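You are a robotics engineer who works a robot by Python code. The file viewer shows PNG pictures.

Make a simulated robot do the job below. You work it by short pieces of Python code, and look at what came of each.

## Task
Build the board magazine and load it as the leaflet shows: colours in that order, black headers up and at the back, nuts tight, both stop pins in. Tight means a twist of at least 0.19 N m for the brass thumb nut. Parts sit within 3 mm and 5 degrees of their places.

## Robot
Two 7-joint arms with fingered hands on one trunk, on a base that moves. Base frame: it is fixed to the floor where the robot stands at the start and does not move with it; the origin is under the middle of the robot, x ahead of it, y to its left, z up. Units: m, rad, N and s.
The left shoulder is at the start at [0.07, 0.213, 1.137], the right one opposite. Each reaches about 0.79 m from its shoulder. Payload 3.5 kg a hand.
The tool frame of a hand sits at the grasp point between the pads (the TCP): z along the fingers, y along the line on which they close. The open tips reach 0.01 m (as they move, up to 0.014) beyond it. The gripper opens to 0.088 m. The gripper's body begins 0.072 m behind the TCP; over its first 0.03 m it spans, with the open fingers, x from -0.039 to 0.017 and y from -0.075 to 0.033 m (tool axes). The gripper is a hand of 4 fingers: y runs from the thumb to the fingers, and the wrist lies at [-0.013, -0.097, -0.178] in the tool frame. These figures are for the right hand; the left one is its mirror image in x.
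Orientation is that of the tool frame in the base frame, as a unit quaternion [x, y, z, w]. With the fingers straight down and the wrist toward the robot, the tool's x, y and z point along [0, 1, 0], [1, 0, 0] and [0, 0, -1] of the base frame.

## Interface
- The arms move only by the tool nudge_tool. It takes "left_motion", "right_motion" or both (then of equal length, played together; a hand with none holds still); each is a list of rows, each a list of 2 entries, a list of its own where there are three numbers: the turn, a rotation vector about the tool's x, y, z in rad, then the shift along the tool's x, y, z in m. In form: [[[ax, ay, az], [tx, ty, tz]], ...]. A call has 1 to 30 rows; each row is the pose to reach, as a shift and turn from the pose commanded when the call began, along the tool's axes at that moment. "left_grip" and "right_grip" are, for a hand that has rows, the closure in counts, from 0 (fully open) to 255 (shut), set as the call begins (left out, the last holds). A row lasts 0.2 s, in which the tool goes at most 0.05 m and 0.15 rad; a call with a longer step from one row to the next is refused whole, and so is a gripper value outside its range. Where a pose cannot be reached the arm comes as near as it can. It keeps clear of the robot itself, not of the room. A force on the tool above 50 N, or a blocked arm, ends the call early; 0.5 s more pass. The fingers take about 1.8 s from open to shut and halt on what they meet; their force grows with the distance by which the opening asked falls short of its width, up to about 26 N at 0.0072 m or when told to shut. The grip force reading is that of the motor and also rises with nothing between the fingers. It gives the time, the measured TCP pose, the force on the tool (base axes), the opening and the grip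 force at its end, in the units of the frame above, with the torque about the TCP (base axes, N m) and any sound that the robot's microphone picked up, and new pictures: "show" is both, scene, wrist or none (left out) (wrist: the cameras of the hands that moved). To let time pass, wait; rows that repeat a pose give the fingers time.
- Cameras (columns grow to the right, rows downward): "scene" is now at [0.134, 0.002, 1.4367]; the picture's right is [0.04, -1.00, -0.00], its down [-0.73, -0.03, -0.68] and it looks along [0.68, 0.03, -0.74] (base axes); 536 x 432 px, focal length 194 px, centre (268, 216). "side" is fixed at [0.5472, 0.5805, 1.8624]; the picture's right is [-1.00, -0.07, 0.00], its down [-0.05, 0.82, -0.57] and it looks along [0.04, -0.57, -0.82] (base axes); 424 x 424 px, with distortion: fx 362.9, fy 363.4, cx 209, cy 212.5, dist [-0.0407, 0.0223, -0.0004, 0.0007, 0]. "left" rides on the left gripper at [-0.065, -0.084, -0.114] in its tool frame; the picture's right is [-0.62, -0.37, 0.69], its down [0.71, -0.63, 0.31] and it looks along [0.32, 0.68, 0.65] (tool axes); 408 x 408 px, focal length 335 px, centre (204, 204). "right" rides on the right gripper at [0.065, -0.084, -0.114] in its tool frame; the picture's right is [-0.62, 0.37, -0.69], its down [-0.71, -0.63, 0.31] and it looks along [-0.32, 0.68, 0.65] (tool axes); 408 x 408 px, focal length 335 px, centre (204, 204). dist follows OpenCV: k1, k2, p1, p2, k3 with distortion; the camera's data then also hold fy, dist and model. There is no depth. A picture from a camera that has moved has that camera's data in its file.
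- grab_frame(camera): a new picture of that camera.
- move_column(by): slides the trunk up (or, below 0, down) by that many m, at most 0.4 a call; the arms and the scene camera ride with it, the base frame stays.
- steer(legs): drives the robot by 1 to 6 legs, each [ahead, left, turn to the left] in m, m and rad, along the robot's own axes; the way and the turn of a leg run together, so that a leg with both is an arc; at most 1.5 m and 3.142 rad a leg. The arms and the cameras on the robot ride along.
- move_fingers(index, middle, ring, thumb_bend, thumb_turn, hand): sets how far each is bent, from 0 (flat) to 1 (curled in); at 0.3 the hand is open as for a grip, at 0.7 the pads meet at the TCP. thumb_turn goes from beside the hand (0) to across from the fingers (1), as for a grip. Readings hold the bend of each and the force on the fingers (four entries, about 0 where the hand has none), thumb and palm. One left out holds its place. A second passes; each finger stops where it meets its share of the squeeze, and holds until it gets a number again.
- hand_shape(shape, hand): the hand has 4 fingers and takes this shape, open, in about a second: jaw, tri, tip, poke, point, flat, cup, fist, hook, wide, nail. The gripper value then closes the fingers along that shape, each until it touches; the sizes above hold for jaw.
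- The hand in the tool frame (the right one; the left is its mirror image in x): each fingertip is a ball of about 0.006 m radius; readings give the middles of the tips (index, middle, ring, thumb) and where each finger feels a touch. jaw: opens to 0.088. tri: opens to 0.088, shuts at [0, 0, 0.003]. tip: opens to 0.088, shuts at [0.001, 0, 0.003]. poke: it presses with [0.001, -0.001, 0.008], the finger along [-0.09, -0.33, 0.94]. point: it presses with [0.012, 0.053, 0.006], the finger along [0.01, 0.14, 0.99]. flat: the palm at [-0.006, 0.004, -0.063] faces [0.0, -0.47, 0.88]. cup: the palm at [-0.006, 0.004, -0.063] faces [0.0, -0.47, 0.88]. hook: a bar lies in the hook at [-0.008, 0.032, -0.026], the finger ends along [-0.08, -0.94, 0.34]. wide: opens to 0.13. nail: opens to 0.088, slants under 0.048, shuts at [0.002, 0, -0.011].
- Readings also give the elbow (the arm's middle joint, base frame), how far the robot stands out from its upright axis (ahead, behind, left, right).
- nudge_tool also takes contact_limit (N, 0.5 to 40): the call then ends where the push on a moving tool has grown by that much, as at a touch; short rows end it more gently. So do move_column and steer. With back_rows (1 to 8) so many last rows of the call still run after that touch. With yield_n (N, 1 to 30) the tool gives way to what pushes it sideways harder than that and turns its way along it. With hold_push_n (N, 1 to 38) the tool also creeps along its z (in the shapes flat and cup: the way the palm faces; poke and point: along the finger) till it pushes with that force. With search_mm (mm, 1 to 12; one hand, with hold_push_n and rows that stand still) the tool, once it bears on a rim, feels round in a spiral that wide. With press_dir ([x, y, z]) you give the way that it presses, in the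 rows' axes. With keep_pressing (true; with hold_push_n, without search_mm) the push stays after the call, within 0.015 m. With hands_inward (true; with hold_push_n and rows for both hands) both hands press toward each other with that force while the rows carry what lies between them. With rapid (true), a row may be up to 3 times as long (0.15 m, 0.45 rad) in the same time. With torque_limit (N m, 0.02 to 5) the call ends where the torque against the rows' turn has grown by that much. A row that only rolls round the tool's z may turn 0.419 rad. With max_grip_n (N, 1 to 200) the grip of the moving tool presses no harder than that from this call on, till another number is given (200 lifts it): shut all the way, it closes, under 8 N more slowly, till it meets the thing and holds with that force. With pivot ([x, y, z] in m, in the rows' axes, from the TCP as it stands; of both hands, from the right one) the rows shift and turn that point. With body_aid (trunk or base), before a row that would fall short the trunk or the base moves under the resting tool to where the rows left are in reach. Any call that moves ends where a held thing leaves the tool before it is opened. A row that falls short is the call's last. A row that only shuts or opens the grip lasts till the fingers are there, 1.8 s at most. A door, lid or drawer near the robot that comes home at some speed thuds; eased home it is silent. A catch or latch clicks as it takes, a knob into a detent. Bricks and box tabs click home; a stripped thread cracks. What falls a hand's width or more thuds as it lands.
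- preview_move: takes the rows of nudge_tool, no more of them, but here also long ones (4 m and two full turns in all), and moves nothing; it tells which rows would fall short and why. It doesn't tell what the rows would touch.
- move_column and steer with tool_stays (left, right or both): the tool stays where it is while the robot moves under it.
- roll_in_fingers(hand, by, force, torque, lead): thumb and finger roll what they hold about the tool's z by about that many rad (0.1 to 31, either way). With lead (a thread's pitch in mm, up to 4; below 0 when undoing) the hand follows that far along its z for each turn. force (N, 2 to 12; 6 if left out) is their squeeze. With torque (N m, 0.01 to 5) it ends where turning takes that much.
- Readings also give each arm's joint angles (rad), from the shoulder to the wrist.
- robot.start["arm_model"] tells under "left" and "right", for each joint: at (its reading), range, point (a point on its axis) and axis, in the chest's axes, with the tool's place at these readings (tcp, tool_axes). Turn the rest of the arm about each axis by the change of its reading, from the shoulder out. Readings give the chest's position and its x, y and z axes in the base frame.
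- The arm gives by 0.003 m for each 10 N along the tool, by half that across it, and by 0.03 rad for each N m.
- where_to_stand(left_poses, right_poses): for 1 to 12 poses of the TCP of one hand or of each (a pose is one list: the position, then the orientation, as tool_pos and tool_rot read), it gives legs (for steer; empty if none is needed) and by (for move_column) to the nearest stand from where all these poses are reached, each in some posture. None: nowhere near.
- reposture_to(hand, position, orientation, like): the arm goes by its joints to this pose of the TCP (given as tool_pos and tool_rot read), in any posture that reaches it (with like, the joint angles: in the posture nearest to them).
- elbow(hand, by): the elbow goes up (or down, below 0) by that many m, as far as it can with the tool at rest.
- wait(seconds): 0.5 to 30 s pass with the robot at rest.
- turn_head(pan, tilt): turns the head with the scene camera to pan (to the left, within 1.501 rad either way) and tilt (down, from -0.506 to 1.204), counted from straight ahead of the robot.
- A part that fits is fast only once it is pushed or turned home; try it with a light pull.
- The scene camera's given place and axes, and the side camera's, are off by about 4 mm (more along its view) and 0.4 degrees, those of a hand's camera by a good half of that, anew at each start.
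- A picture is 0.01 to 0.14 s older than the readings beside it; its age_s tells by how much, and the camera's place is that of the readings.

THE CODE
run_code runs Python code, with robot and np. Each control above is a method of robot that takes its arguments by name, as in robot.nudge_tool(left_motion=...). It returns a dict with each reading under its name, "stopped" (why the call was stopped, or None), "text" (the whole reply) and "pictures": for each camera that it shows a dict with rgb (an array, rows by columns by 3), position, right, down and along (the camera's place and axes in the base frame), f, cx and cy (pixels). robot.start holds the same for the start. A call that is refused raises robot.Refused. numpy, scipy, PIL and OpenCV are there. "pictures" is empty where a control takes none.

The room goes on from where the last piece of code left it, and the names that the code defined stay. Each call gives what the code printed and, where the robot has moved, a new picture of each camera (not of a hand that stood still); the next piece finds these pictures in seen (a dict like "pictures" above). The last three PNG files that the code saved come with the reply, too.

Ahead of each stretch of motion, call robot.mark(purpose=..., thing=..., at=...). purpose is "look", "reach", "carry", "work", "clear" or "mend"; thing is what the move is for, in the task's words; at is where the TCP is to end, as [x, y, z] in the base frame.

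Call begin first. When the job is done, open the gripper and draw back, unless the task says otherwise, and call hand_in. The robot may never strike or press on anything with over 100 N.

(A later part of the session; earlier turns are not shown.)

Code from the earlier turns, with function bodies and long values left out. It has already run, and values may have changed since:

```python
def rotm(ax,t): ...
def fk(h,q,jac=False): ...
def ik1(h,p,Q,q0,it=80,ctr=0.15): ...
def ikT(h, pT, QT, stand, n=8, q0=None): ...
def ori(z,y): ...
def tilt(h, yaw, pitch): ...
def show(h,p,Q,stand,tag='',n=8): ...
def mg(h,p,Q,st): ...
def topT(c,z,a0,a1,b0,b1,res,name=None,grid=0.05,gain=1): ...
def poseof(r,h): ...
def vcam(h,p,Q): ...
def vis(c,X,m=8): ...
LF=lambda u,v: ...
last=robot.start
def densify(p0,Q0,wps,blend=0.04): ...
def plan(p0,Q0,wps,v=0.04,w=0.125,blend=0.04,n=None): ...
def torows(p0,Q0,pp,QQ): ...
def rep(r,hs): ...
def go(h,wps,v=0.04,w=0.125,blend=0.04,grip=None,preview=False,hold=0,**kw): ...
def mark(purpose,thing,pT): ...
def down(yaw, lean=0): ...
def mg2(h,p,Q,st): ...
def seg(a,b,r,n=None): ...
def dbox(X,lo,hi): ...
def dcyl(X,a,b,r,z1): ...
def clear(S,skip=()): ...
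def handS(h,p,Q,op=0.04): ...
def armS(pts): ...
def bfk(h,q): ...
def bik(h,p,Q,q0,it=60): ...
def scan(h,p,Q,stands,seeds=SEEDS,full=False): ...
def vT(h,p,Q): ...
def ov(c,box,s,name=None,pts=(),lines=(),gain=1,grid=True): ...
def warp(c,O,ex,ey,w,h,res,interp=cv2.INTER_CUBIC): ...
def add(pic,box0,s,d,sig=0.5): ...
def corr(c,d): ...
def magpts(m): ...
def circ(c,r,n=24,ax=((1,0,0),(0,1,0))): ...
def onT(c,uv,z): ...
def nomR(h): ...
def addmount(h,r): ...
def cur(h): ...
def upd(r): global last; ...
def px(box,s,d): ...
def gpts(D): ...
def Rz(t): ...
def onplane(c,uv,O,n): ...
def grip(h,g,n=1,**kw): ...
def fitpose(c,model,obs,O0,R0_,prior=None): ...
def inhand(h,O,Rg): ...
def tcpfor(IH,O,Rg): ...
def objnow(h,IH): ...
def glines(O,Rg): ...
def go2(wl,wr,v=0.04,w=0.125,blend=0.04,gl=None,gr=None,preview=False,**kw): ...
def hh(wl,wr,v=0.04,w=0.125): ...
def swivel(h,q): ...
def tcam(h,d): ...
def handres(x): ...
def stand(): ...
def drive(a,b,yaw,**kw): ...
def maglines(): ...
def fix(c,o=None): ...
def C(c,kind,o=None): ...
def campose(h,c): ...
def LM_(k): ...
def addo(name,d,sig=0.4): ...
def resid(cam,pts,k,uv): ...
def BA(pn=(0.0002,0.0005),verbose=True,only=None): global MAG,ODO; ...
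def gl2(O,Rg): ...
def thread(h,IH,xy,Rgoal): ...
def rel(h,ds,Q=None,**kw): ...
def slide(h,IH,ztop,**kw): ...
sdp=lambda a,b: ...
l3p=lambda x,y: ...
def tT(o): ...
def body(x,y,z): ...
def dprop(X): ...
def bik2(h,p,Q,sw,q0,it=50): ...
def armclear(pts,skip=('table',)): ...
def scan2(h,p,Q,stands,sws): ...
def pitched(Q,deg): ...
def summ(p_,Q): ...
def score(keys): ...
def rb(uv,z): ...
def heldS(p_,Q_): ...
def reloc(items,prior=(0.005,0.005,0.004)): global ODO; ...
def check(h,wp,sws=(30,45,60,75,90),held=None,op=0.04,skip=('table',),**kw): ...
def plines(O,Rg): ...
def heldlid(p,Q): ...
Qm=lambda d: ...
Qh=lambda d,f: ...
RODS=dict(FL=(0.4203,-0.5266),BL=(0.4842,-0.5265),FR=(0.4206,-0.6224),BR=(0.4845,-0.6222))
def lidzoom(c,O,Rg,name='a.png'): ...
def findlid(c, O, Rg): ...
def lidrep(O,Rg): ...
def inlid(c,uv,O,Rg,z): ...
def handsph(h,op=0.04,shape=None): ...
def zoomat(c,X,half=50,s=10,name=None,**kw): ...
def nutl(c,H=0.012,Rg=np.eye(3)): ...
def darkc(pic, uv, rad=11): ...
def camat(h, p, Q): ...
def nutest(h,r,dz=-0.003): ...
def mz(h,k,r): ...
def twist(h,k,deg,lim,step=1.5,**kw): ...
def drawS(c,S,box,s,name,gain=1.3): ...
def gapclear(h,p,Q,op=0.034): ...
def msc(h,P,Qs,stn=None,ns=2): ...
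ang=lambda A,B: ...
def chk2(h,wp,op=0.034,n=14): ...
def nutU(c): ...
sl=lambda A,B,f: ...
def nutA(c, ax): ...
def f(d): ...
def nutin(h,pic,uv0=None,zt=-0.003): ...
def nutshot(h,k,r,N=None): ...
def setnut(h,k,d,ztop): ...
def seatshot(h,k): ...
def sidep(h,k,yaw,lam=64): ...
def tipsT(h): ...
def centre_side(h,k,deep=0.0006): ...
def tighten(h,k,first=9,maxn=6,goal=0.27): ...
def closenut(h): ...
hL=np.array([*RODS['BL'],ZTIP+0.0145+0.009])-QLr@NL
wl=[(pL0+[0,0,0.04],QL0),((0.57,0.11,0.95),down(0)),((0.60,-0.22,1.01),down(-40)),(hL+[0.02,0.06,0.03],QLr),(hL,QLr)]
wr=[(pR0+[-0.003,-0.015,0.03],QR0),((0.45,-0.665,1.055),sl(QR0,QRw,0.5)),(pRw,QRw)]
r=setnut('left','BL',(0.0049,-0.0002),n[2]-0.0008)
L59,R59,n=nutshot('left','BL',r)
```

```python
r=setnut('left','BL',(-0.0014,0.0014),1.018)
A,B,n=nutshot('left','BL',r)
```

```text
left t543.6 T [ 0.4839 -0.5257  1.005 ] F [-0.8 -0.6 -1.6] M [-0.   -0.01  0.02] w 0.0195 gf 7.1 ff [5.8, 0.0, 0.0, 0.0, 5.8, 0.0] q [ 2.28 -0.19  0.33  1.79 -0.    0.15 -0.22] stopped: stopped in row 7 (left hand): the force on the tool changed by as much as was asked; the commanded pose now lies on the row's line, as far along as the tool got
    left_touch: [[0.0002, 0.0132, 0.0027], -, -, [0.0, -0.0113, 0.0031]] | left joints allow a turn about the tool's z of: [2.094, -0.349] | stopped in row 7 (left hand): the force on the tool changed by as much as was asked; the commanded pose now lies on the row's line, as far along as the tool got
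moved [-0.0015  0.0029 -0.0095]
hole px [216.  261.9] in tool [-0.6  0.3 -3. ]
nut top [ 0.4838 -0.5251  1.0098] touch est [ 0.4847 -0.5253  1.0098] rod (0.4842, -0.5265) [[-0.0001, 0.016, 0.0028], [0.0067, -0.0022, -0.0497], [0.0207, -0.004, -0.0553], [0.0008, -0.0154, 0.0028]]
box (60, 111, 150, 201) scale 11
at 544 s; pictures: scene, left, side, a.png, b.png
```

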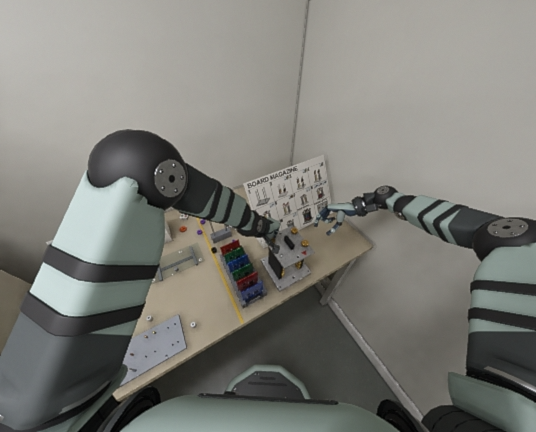

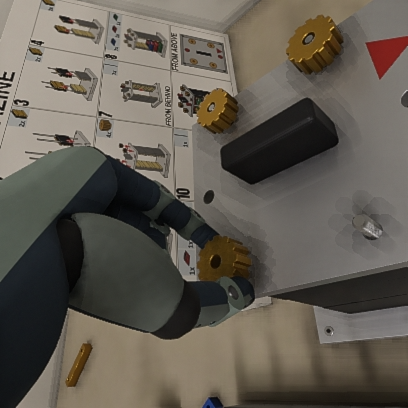

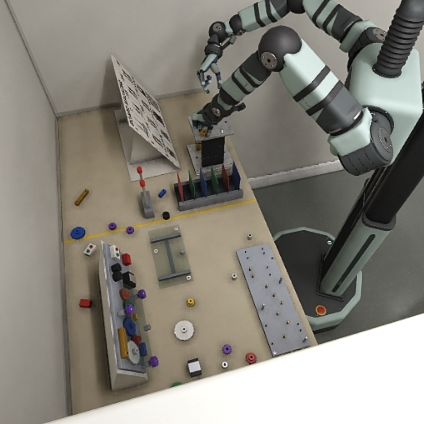

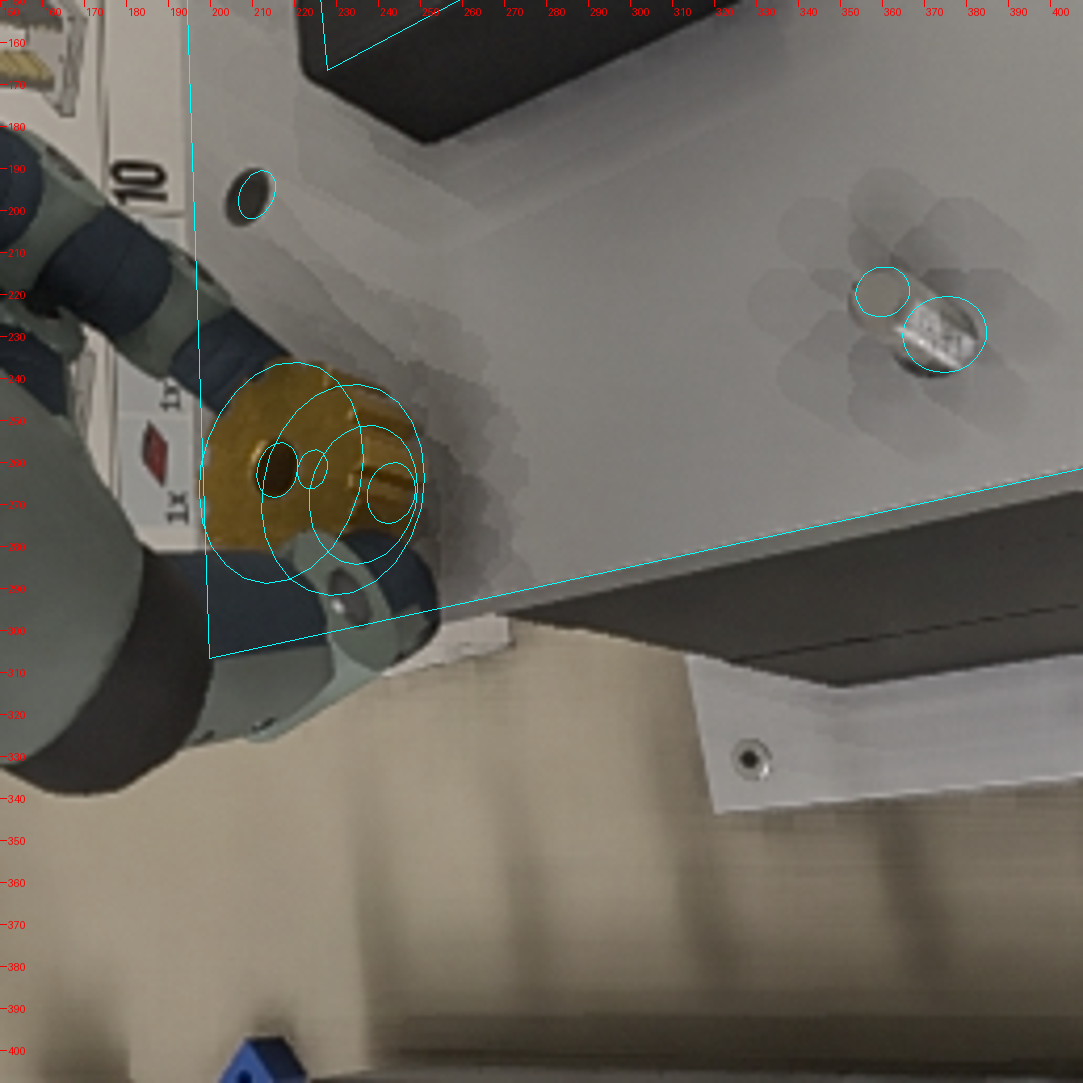

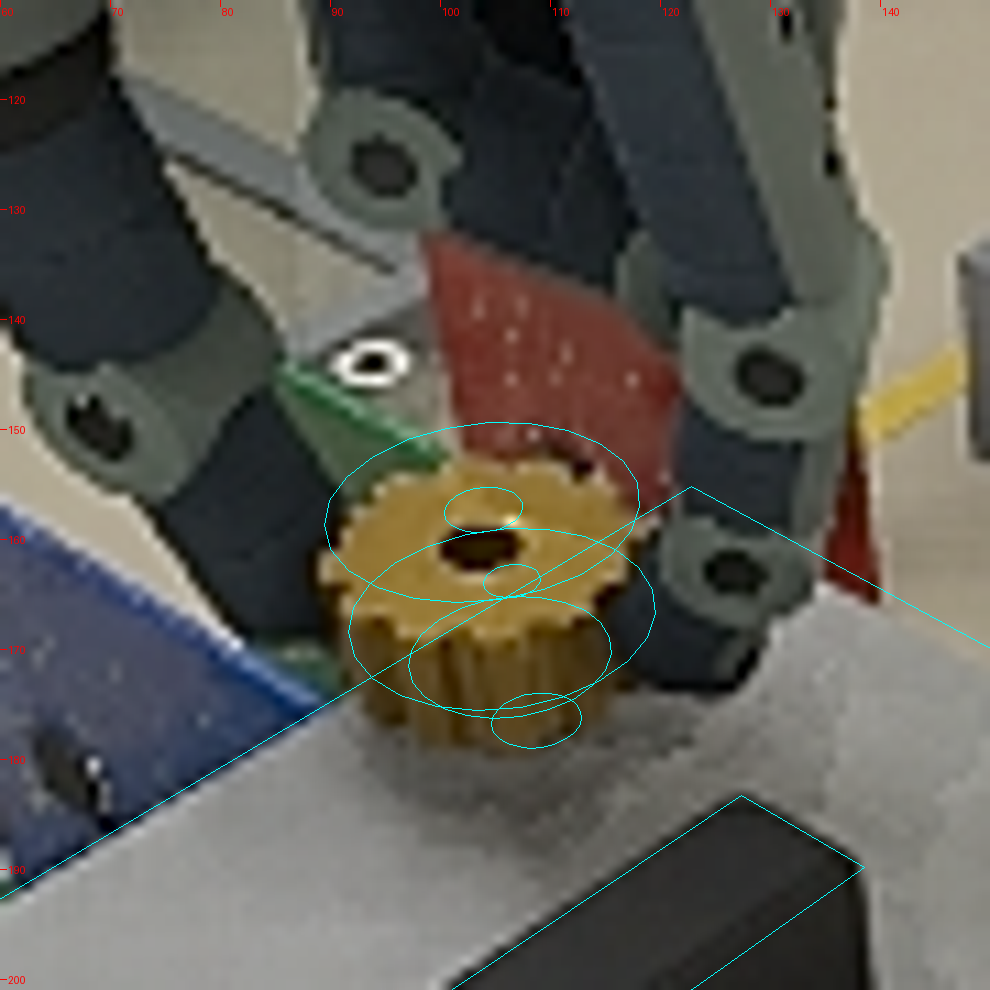

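```python
mark('work','brass thumb nut',[*RODS['BL'],1.001])
r=upd(robot.roll_in_fingers(hand='left',by=24,lead=1.0));rep(r,['left'])
A,B=seatshot('left','BL')
```

```text
left t666.0 T [ 0.4832 -0.5305  1.0025] F [-0.1  1.9  0.3] M [0.04 0.03 0.02] w 0.0306 gf 0.1 ff [0.0, 0.0, 0.0, 0.0, 1.6, 0.0] q [ 1.89  0.32  0.91  1.53  0.33 -0.29 -1.42] stopped: it turns too hard, or the strokes slip, at about 0.20 N m
    left_mean force: [-0.78, 0.31, -0.17] | left_touch: [-, -, -, [0.0008, -0.0154, 0.0027]] | right_mean force: [0.02, 0.08, 0.09] | fingers rolled: 23.073 | strokes: 37 | stopped: it turns too hard, or the strokes slip, at about 0.20 N m
box (164, 207, 284, 327) scale 8
box (67, 124, 147, 204) scale 12
at 666 s; pictures: scene, left, side, a.png, b.png
```

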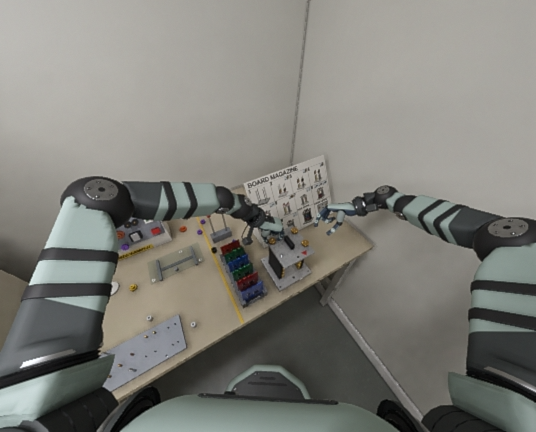

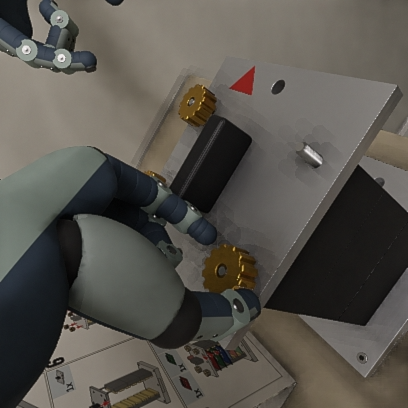

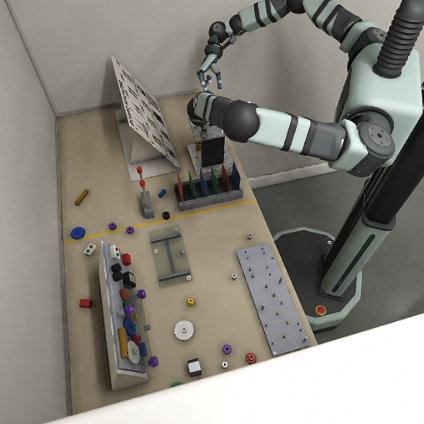

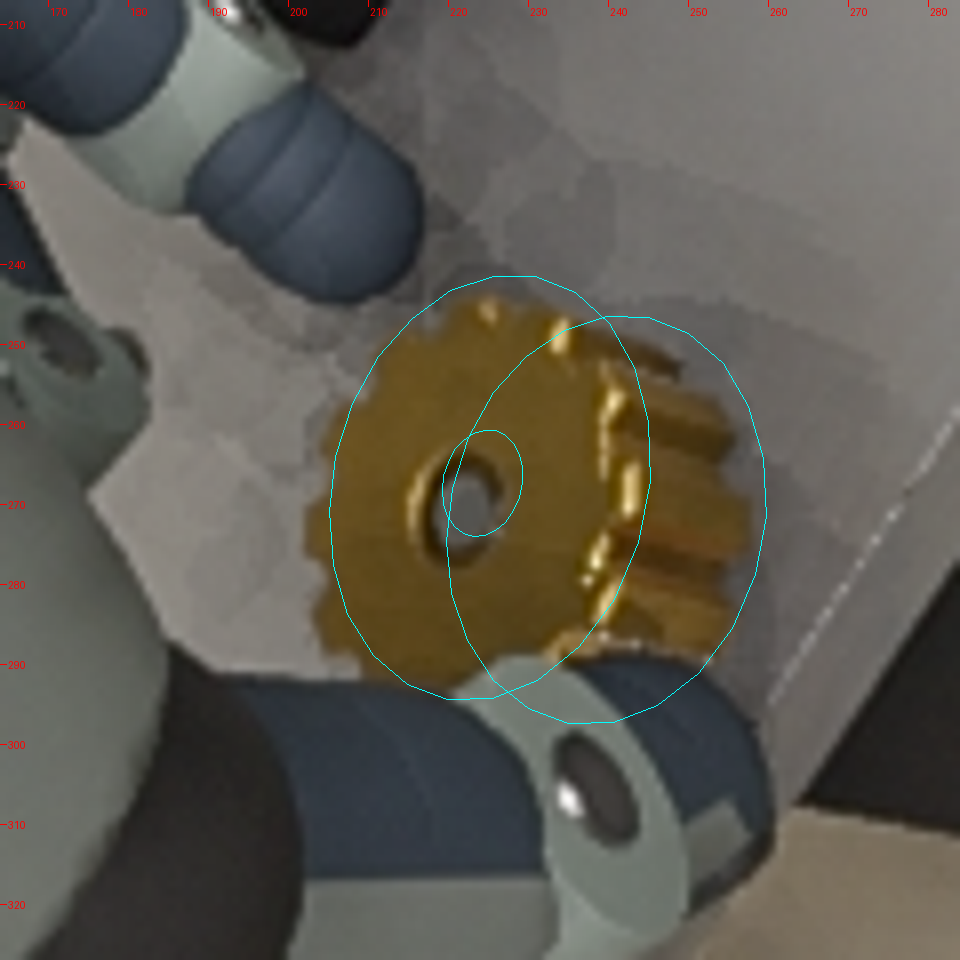

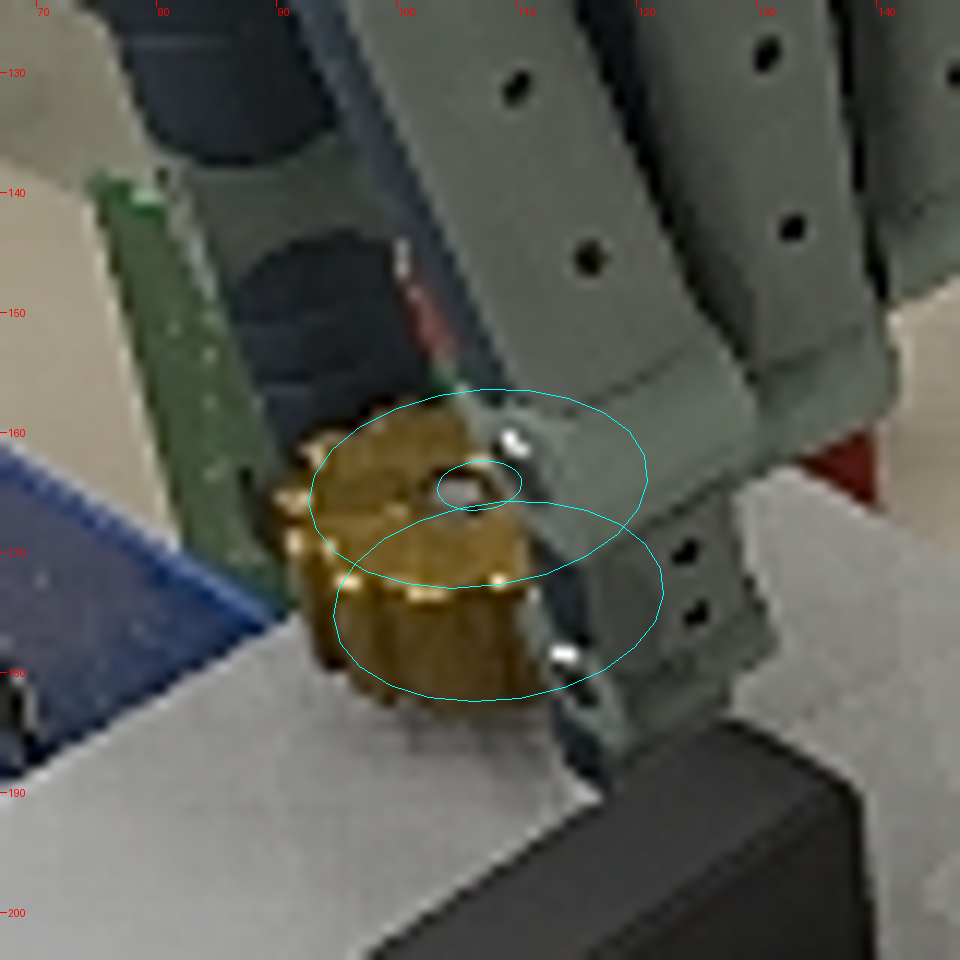

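```python
p,Q=cur('left');print(p,np.round(Q,2),np.degrees(np.arctan2(Q[1,1],Q[0,1])),last['left_fingertips'])
pS,QS=sidep('left','BL',5,62)
Qs=[sidep('left','BL',y,62)[1] for y in (20,10,5,0,-10,-20,-30)]
print(msc('left',pS,Qs))
wp=[(p+[0,0.003,0.022],Q),(pS+[0,0.012,0.03],sl(Q,QS,0.65)),(pS+[0,0.014,0.018],QS),(pS+[0,0.004,0.003],QS)]
chk2('left',wp,n=24);go('left',wp,preview=True)
print(hh(wp,[(cur('right')[0],cur('right')[1])]))
```

```text
[ 0.4851 -0.5304  1.0022] [[ 0.97 -0.25  0.  ]
 [-0.25 -0.97 -0.01]
 [ 0.    0.01 -1.  ]] -104.24850635257452 [[0.0002, 0.0209, 0.0029], [0.0072, -0.0032, -0.0398], [0.0212, -0.0062, -0.0468], [0.0005, -0.0212, 0.0037]]
[0.4525 0.5284 0.526  0.5341 0.5559 0.6144 0.7043]
left [(16, 4), (21, 9), (22, 11), (23, 12), (23, 12), (23, 12), (23, 13), (23, 13), (23, 13), (23, 13), (24, 13), (24, 13), (24, 13), (23, 13), (23, 13), (23, 13), (22, 12), (21, 12), (20, 11), (19, 10), (18, 9), (17, 8), (14, 5), (3, 3)]
19 rows; every row is in reach
left fingertips at the last pose, as now bent (base frame): [[0.644, -0.332, 1.0], [0.606, -0.304, 1.014], [0.598, -0.293, 1.005], [0.605, -0.349, 1.0]]
[0.089 0.092 0.095 0.1   0.105 0.111 0.117 0.124 0.128 0.132 0.136 0.14  0.144 0.147 0.148 0.146 0.143 0.141 0.137]
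at 666 s; pictures: scene, side
```

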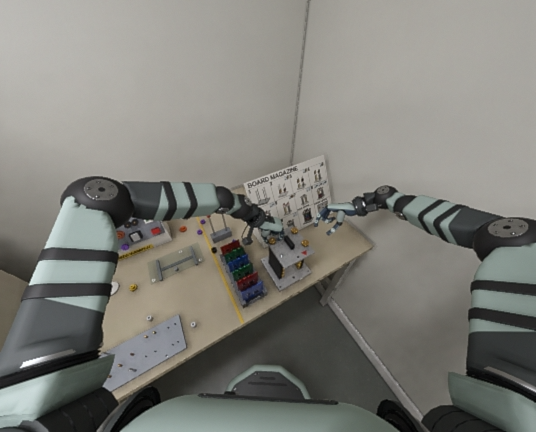

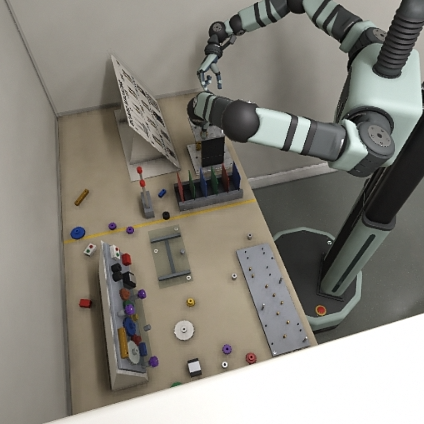

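```python
for y in (5,-5,-15,-25,-35,-45):
    pS,QS=sidep('left','BL',y,62);print(y,{k:round(v*1000) for k,v in gapclear('left',pS,QS,0.024).items()},clear(handS('left',pS,QS,0.024),('rack','mag','lid','rodBL')))
```

```text
5 {'boards': 63, 'rackw': 124, 'mag': 4, 'lid': 0} (np.float64(0.017), 'rodFL')
-5 {'boards': 64, 'rackw': 125, 'mag': 4, 'lid': 0} (np.float64(0.022), 'rodFL')
-15 {'boards': 67, 'rackw': 127, 'mag': 4, 'lid': 0} (np.float64(0.026), 'rodFL')
-25 {'boards': 71, 'rackw': 129, 'mag': 4, 'lid': 0} (np.float64(0.028), 'rodFL')
-35 {'boards': 73, 'rackw': 131, 'mag': 4, 'lid': 0} (np.float64(0.03), 'rodFL')
-45 {'boards': 76, 'rackw': 134, 'mag': 5, 'lid': 0} (np.float64(0.032), 'rodFL')
at 666 s; pictures: none, as the robot has not moved
```

```python
pS,QS=sidep('left','BL',-15,62)
p,Q=cur('left')
wp=[(p+[0,0.003,0.022],Q),(pS+[0.002,0.012,0.03],sl(Q,QS,0.65)),(pS+[0.003,0.013,0.016],QS),(pS+[0.001,0.005,0.004],QS)]
chk2('left',wp,n=20)
mark('reach','brass thumb nut',pS)
r=go('left',wp,grip=153,v=0.03)
print(tipsT('left'));d=centre_side('left','BL')
A,B=seatshot('left','BL')
```

```text
left [(17, 5), (22, 10), (23, 11), (24, 12), (24, 13), (25, 14), (25, 14), (25, 15), (25, 15), (26, 15), (26, 15), (25, 15), (25, 15), (24, 14), (23, 13), (21, 11), (19, 9), (17, 7), (13, 4), (4, 1)]
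left t669.8 T [ 0.4839 -0.5206  1.0019] F [-0.2  0.4 -0.8] M [ 0.01 -0.   -0.03] w 0.0345 gf 0.0 ff [0.0, 0.0, 0.1, 0.0, 0.0, 0.0] q [ 1.31  0.73  1.18  1.97 -0.28  0.68 -0.52] stopped: None
    left joints allow a turn about the tool's z of: [4.014, -3.84]
    err mm [-2.3 -1.1  0.9] deg [ 0.02 -0.08 -0.03]
(array([ 0.5053, -0.5287,  1.0022]), array([ 0.4591, -0.5168,  1.0024]))
tips mid [ 0.4822 -0.5227  1.0023] corr [ 1.9 -4.4 -5.1]
box (168, 200, 288, 320) scale 8
box (67, 124, 147, 204) scale 12
at 670 s; pictures: scene, left, side, a.png, b.png
```

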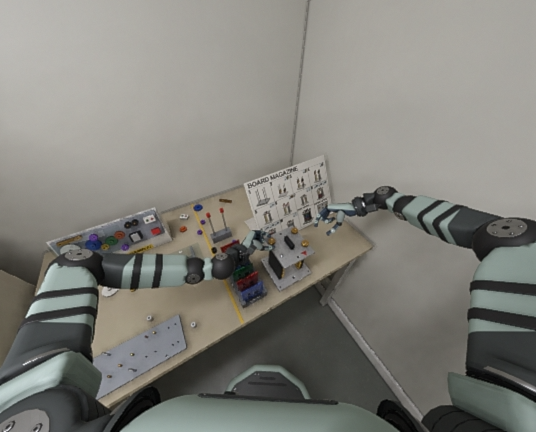

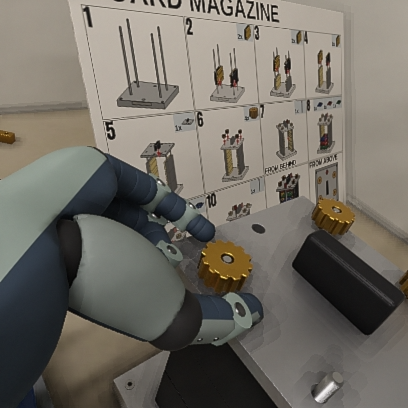

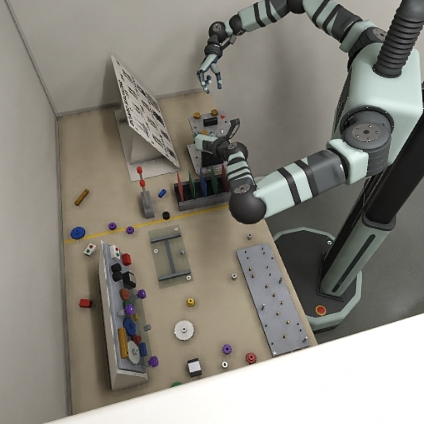

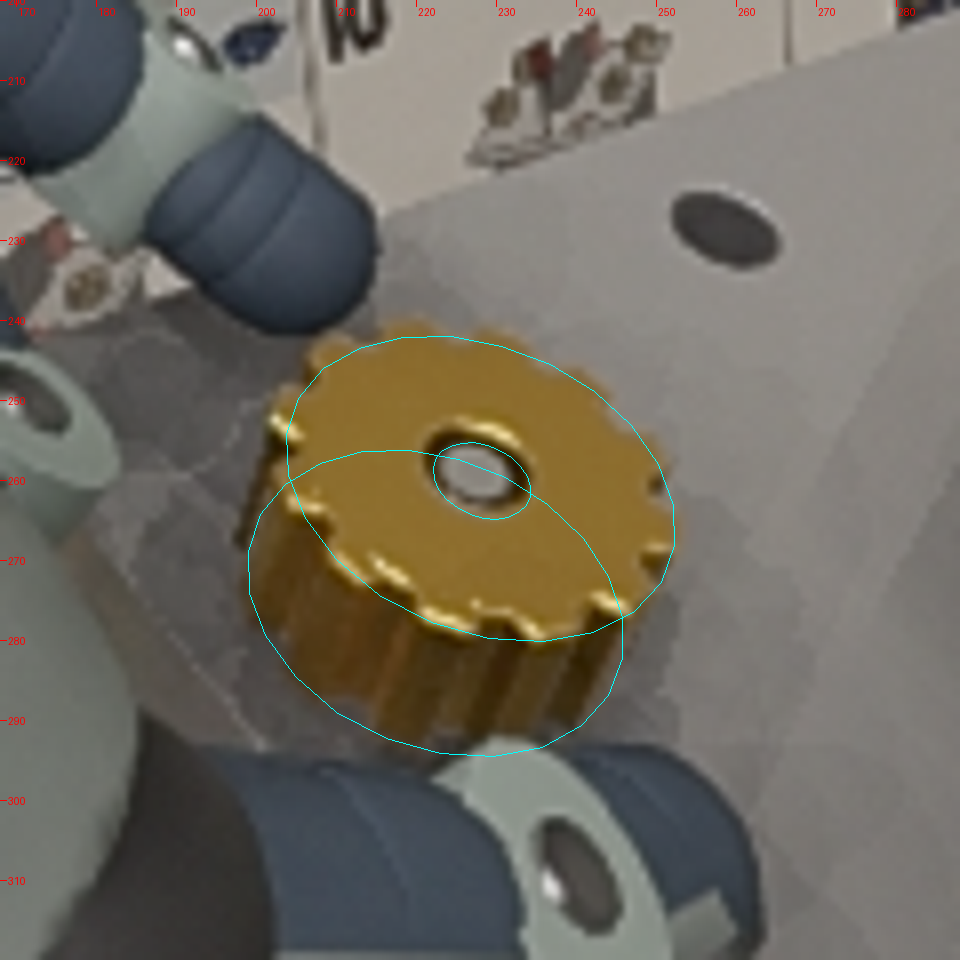

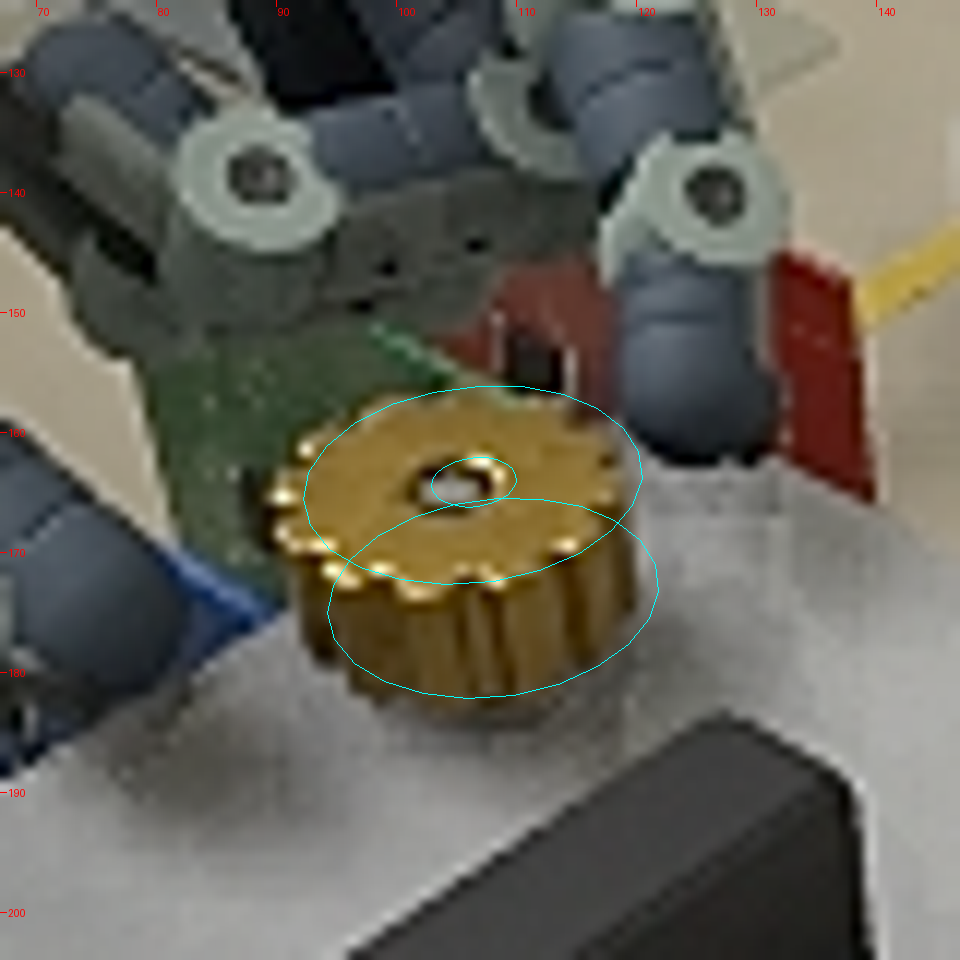

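```python
r=rel('left',[d*0.5,d,d]);d=centre_side('left','BL')
r=rel('left',[d*0.6*(np.abs(d)>0.0007)]*8,left_grip=255,max_grip_n=200);print(tipsT('left'),r['left_fingertips'])
A,B=seatshot('left','BL')
```

```text
left t670.6 T [ 0.4852 -0.5241  0.9965] F [-0.2  0.5 -0.5] M [ 0.   -0.02 -0.01] w 0.0345 gf 0.0 ff [0.0, 0.0, 0.1, 0.1, 0.0, 0.1] q [ 1.31  0.71  1.17  1.94 -0.29  0.68 -0.52] stopped: None
    left joints allow a turn about the tool's z of: [3.316, -4.014]
tips mid [ 0.4838 -0.5263  0.9969] corr [ 0.3 -0.8  0.3]
left t673.2 T [ 0.4858 -0.5239  0.9954] F [-2.5  1.2  0. ] M [ 0.01 -0.    0.02] w 0.0173 gf 26.3 ff [21.9, 0.1, 0.1, 0.0, 24.3, 0.1] q [ 1.31  0.71  1.17  1.94 -0.29  0.68 -0.52] stopped: None
    left_mean force: [-2.12, -0.08, -0.01] | left_touch: [[-0.0014, 0.0115, 0.0031], -, -, [-0.0006, -0.0122, 0.0025]] | right_mean force: [0.3, 0.01, 0.22] | left joints allow a turn about the tool's z of: [3.316, -4.014]
(array([ 0.4981, -0.5307,  0.997 ]), array([ 0.4684, -0.5219,  0.9964])) [[-0.0008, 0.0153, 0.0028], [0.0076, -0.0015, -0.0485], [0.0211, -0.0036, -0.055], [0.0, -0.0157, 0.0023]]
box (167, 194, 287, 314) scale 8
box (67, 124, 147, 204) scale 12
at 673 s; pictures: scene, left, side, a.png, b.png
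```

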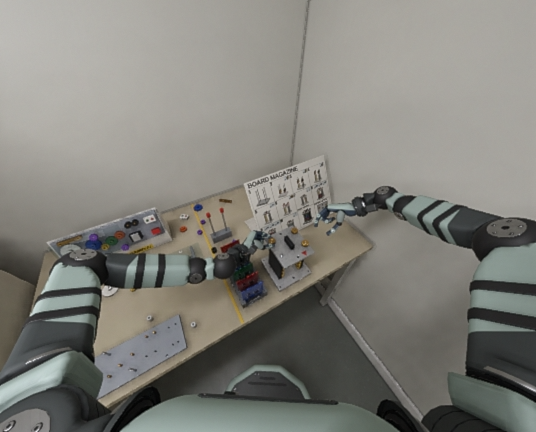

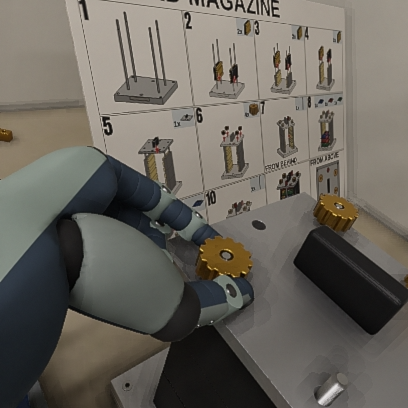

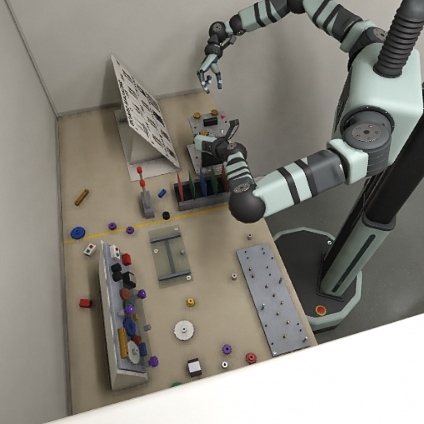

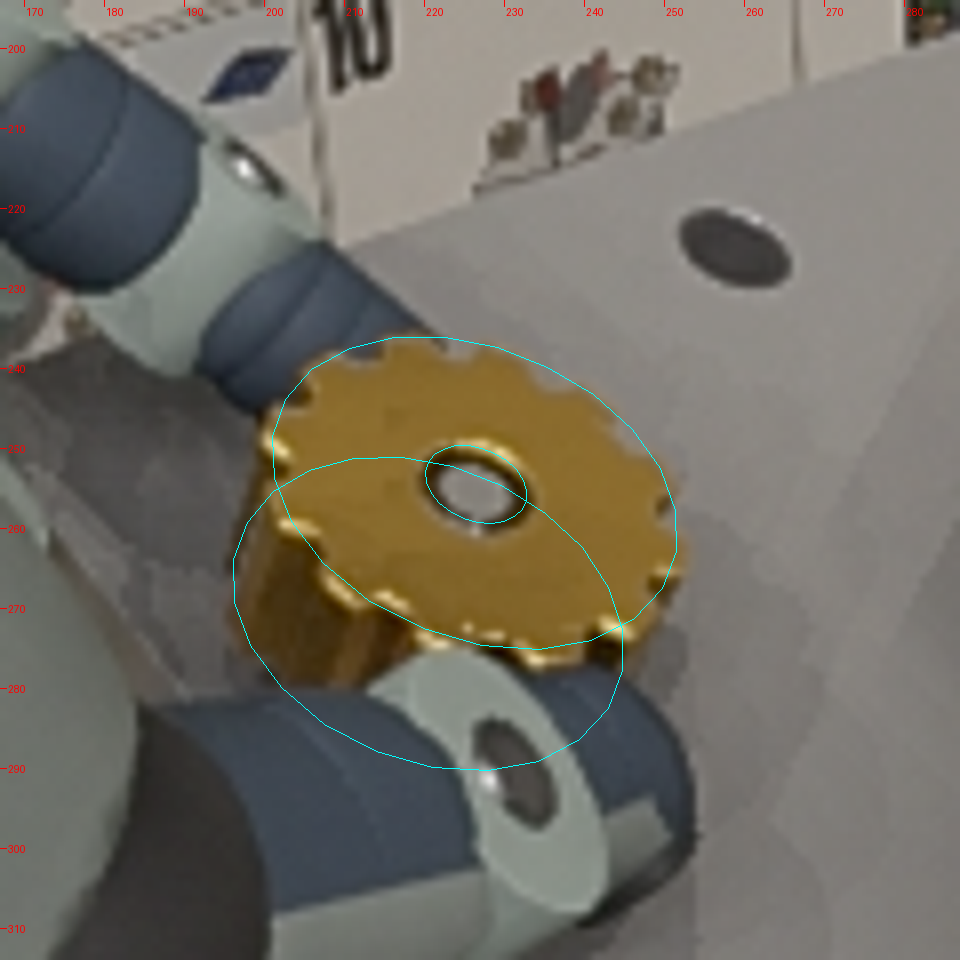

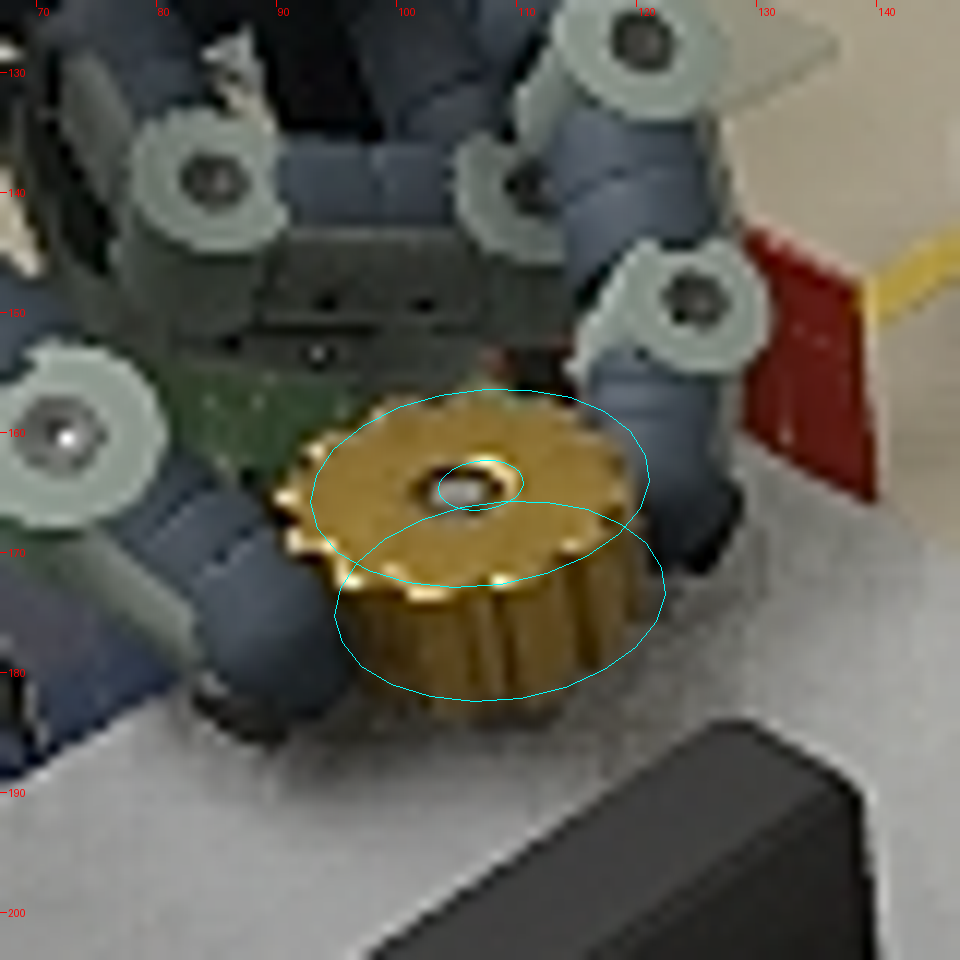

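```python
mark('work','brass thumb nut',cur('left')[0])
r=tighten('left','BL')
A,B=seatshot('left','BL')
```

```text
left t675.1 T [ 0.4841 -0.5242  0.9975] F [-1.2  1.5 -0.8] M [ 0.01 -0.04  0.22] w 0.0167 gf 25.9 ff [24.4, 0.1, 0.0, 0.0, 25.5, 0.1] q [ 1.35  0.74  1.15  1.88 -0.23  0.45 -0.5 ] stopped: None
    left_touch: [[-0.0011, 0.0123, 0.003], -, -, [-0.0014, -0.013, 0.0026]] | left joints allow a turn about the tool's z of: [3.665, -4.538]
turned [-0.  -0.3 -8.7] Mz 0.225 [[0.0002, 0.0144, 0.0032], [0.0076, -0.0015, -0.0485], [0.0211, -0.0036, -0.055], [-0.002, -0.0154, 0.0032]]
left t675.7 T [ 0.4843 -0.5246  0.9975] F [-2.2  2.   0. ] M [ 0.02 -0.04  0.22] w 0.0166 gf 25.9 ff [24.6, 0.0, 0.0, 0.0, 26.7, 0.1] q [ 1.37  0.74  1.14  1.85 -0.21  0.37 -0.5 ] stopped: None
    left_touch: [[-0.0013, 0.012, 0.0034], -, -, [-0.0014, -0.0127, 0.0018]] | left joints allow a turn about the tool's z of: [3.84, -4.712]
turned [ 0.1  0.1 -3.1] Mz 0.231 [[0.0002, 0.0144, 0.0032], [0.0076, -0.0015, -0.0485], [0.0208, -0.0026, -0.0544], [-0.0015, -0.0155, 0.0026]]
left t676.6 T [ 0.4837 -0.5274  0.9978] F [-2.8 -2.3  0.2] M [-0.01  0.01  0.09] w 0.0167 gf 26.0 ff [22.4, 0.0, 0.1, 0.0, 24.0, 0.1] q [ 1.38  0.74  1.14  1.82 -0.19  0.28 -0.5 ] stopped: None
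    left_touch: [[-0.0001, 0.0115, 0.0021], -, -, [0.0, -0.0136, 0.0009]] | left joints allow a turn about the tool's z of: [3.84, -3.665]
turned [-0.1  0.1 -3.3] Mz 0.089 [[-0.0011, 0.014, 0.0029], [0.0076, -0.0015, -0.0485], [0.0208, -0.0026, -0.0544], [0.0006, -0.0154, 0.0018]]
torques [0.225, 0.231, 0.089]
box (162, 199, 282, 319) scale 8
box (65, 125, 145, 205) scale 12
at 677 s; pictures: scene, left, side, a.png, b.png
```

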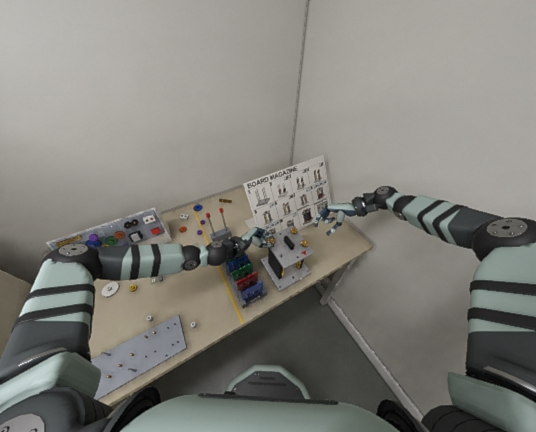

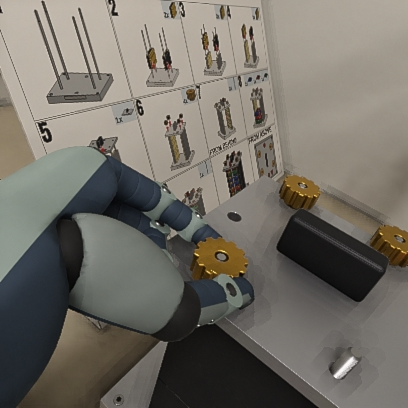

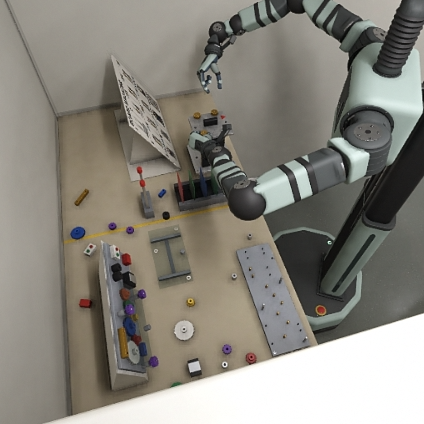

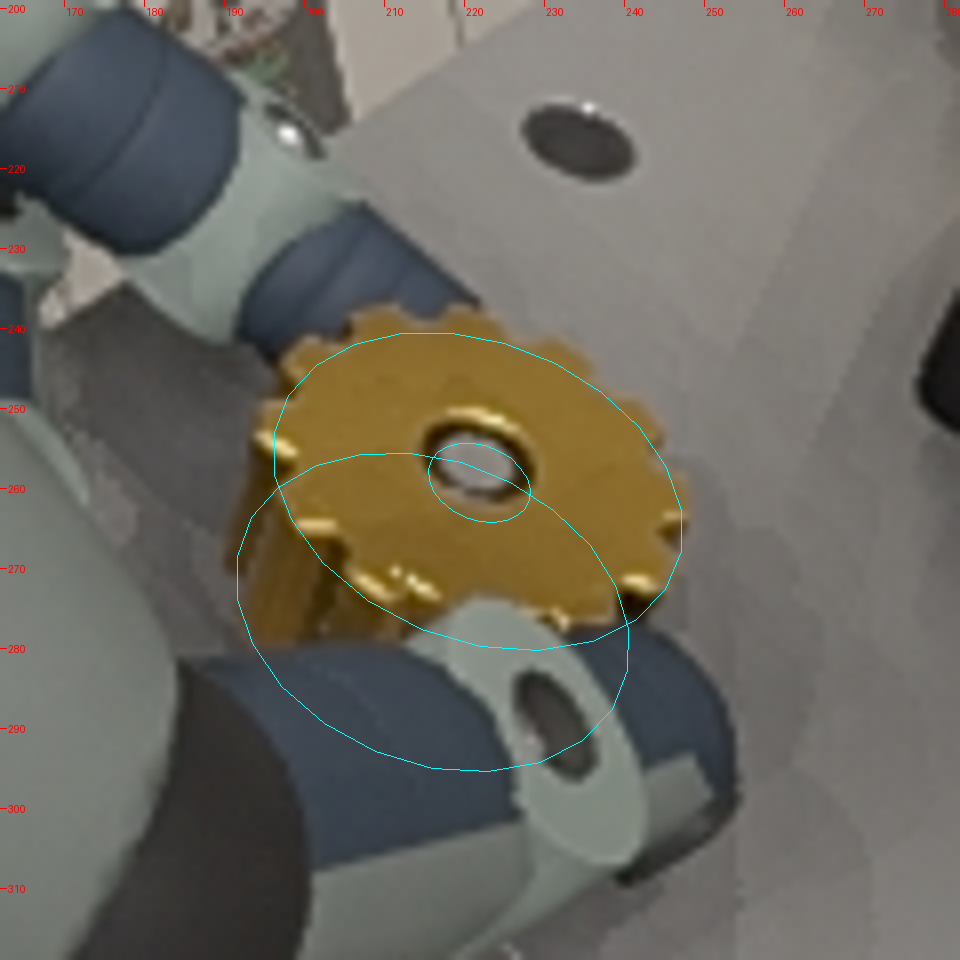

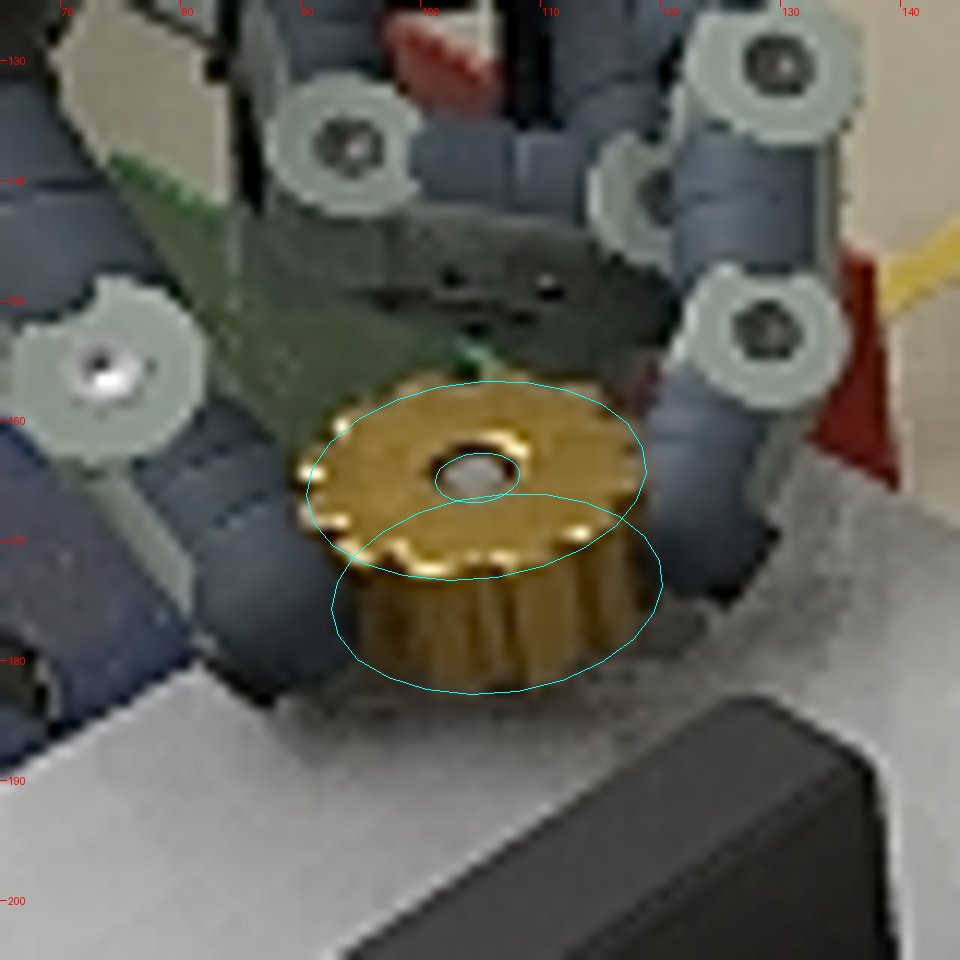

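```python
B0=B
r=tighten('left','BL',first=4.5,maxn=2,goal=0.26)
A,B=seatshot('left','BL')
```

```text
left t677.4 T [ 0.4836 -0.5278  0.9978] F [-3.7 -3.  -0.9] M [-0.   -0.03  0.11] w 0.0166 gf 25.7 ff [20.9, 0.1, 0.0, 0.1, 24.6, 0.1] q [ 1.4   0.73  1.13  1.77 -0.17  0.17 -0.49] stopped: None
    left_touch: [[-0.0005, 0.0111, 0.0015], -, -, [0.0007, -0.0136, 0.0014]] | left joints allow a turn about the tool's z of: [2.094, -2.967]
turned [ 0.1  0.3 -4.3] Mz 0.104 [[-0.0011, 0.014, 0.0029], [0.0076, -0.0015, -0.0485], [0.0208, -0.0026, -0.0544], [0.0006, -0.0154, 0.0018]]
left t678.2 T [ 0.4841 -0.5275  0.9967] F [-4.2 -3.4 -0.6] M [-0.03 -0.02  0.21] w 0.0166 gf 26.0 ff [21.4, 0.0, 0.0, 0.1, 24.9, 0.0] q [ 1.41  0.72  1.13  1.73 -0.16  0.09 -0.49] stopped: None
    left_touch: [[0.0, 0.011, 0.0021], -, -, [0.0004, -0.0136, 0.0009]] | left joints allow a turn about the tool's z of: [1.92, -2.094]
turned [-0.2  0.2 -3.1] Mz 0.21 [[-0.0011, 0.014, 0.0029], [0.0076, -0.0015, -0.0485], [0.0208, -0.0026, -0.0544], [-0.0015, -0.0157, 0.0015]]
left t679.1 T [ 0.4834 -0.5301  1.0031] F [-4.3  0.2 11. ] M [-0.04 -0.07  0.01] w 0.0126 gf 26.3 ff [58.0, 0.0, 0.0, 0.0, 19.2, 0.0] q [ 1.42  0.71  1.12  1.69 -0.16  0.   -0.5 ] stopped: None
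    left_touch: [[0.0001, 0.0062, 0.0037], -, -, [-0.0026, -0.0058, 0.0062]] | left joints allow a turn about the tool's z of: [1.745, -2.618]
turned [-0.6 -0.3 -3.4] Mz -0.009 [[-0.0021, 0.0047, 0.0011], [0.0076, -0.0015, -0.0485], [0.0208, -0.0026, -0.0544], [-0.0049, -0.0043, 0.0001]]
torques [0.104, 0.21, -0.009]
box (151, 207, 271, 327) scale 8
box (64, 125, 144, 205) scale 12
at 679 s; pictures: scene, left, side, a.png, b.png
```

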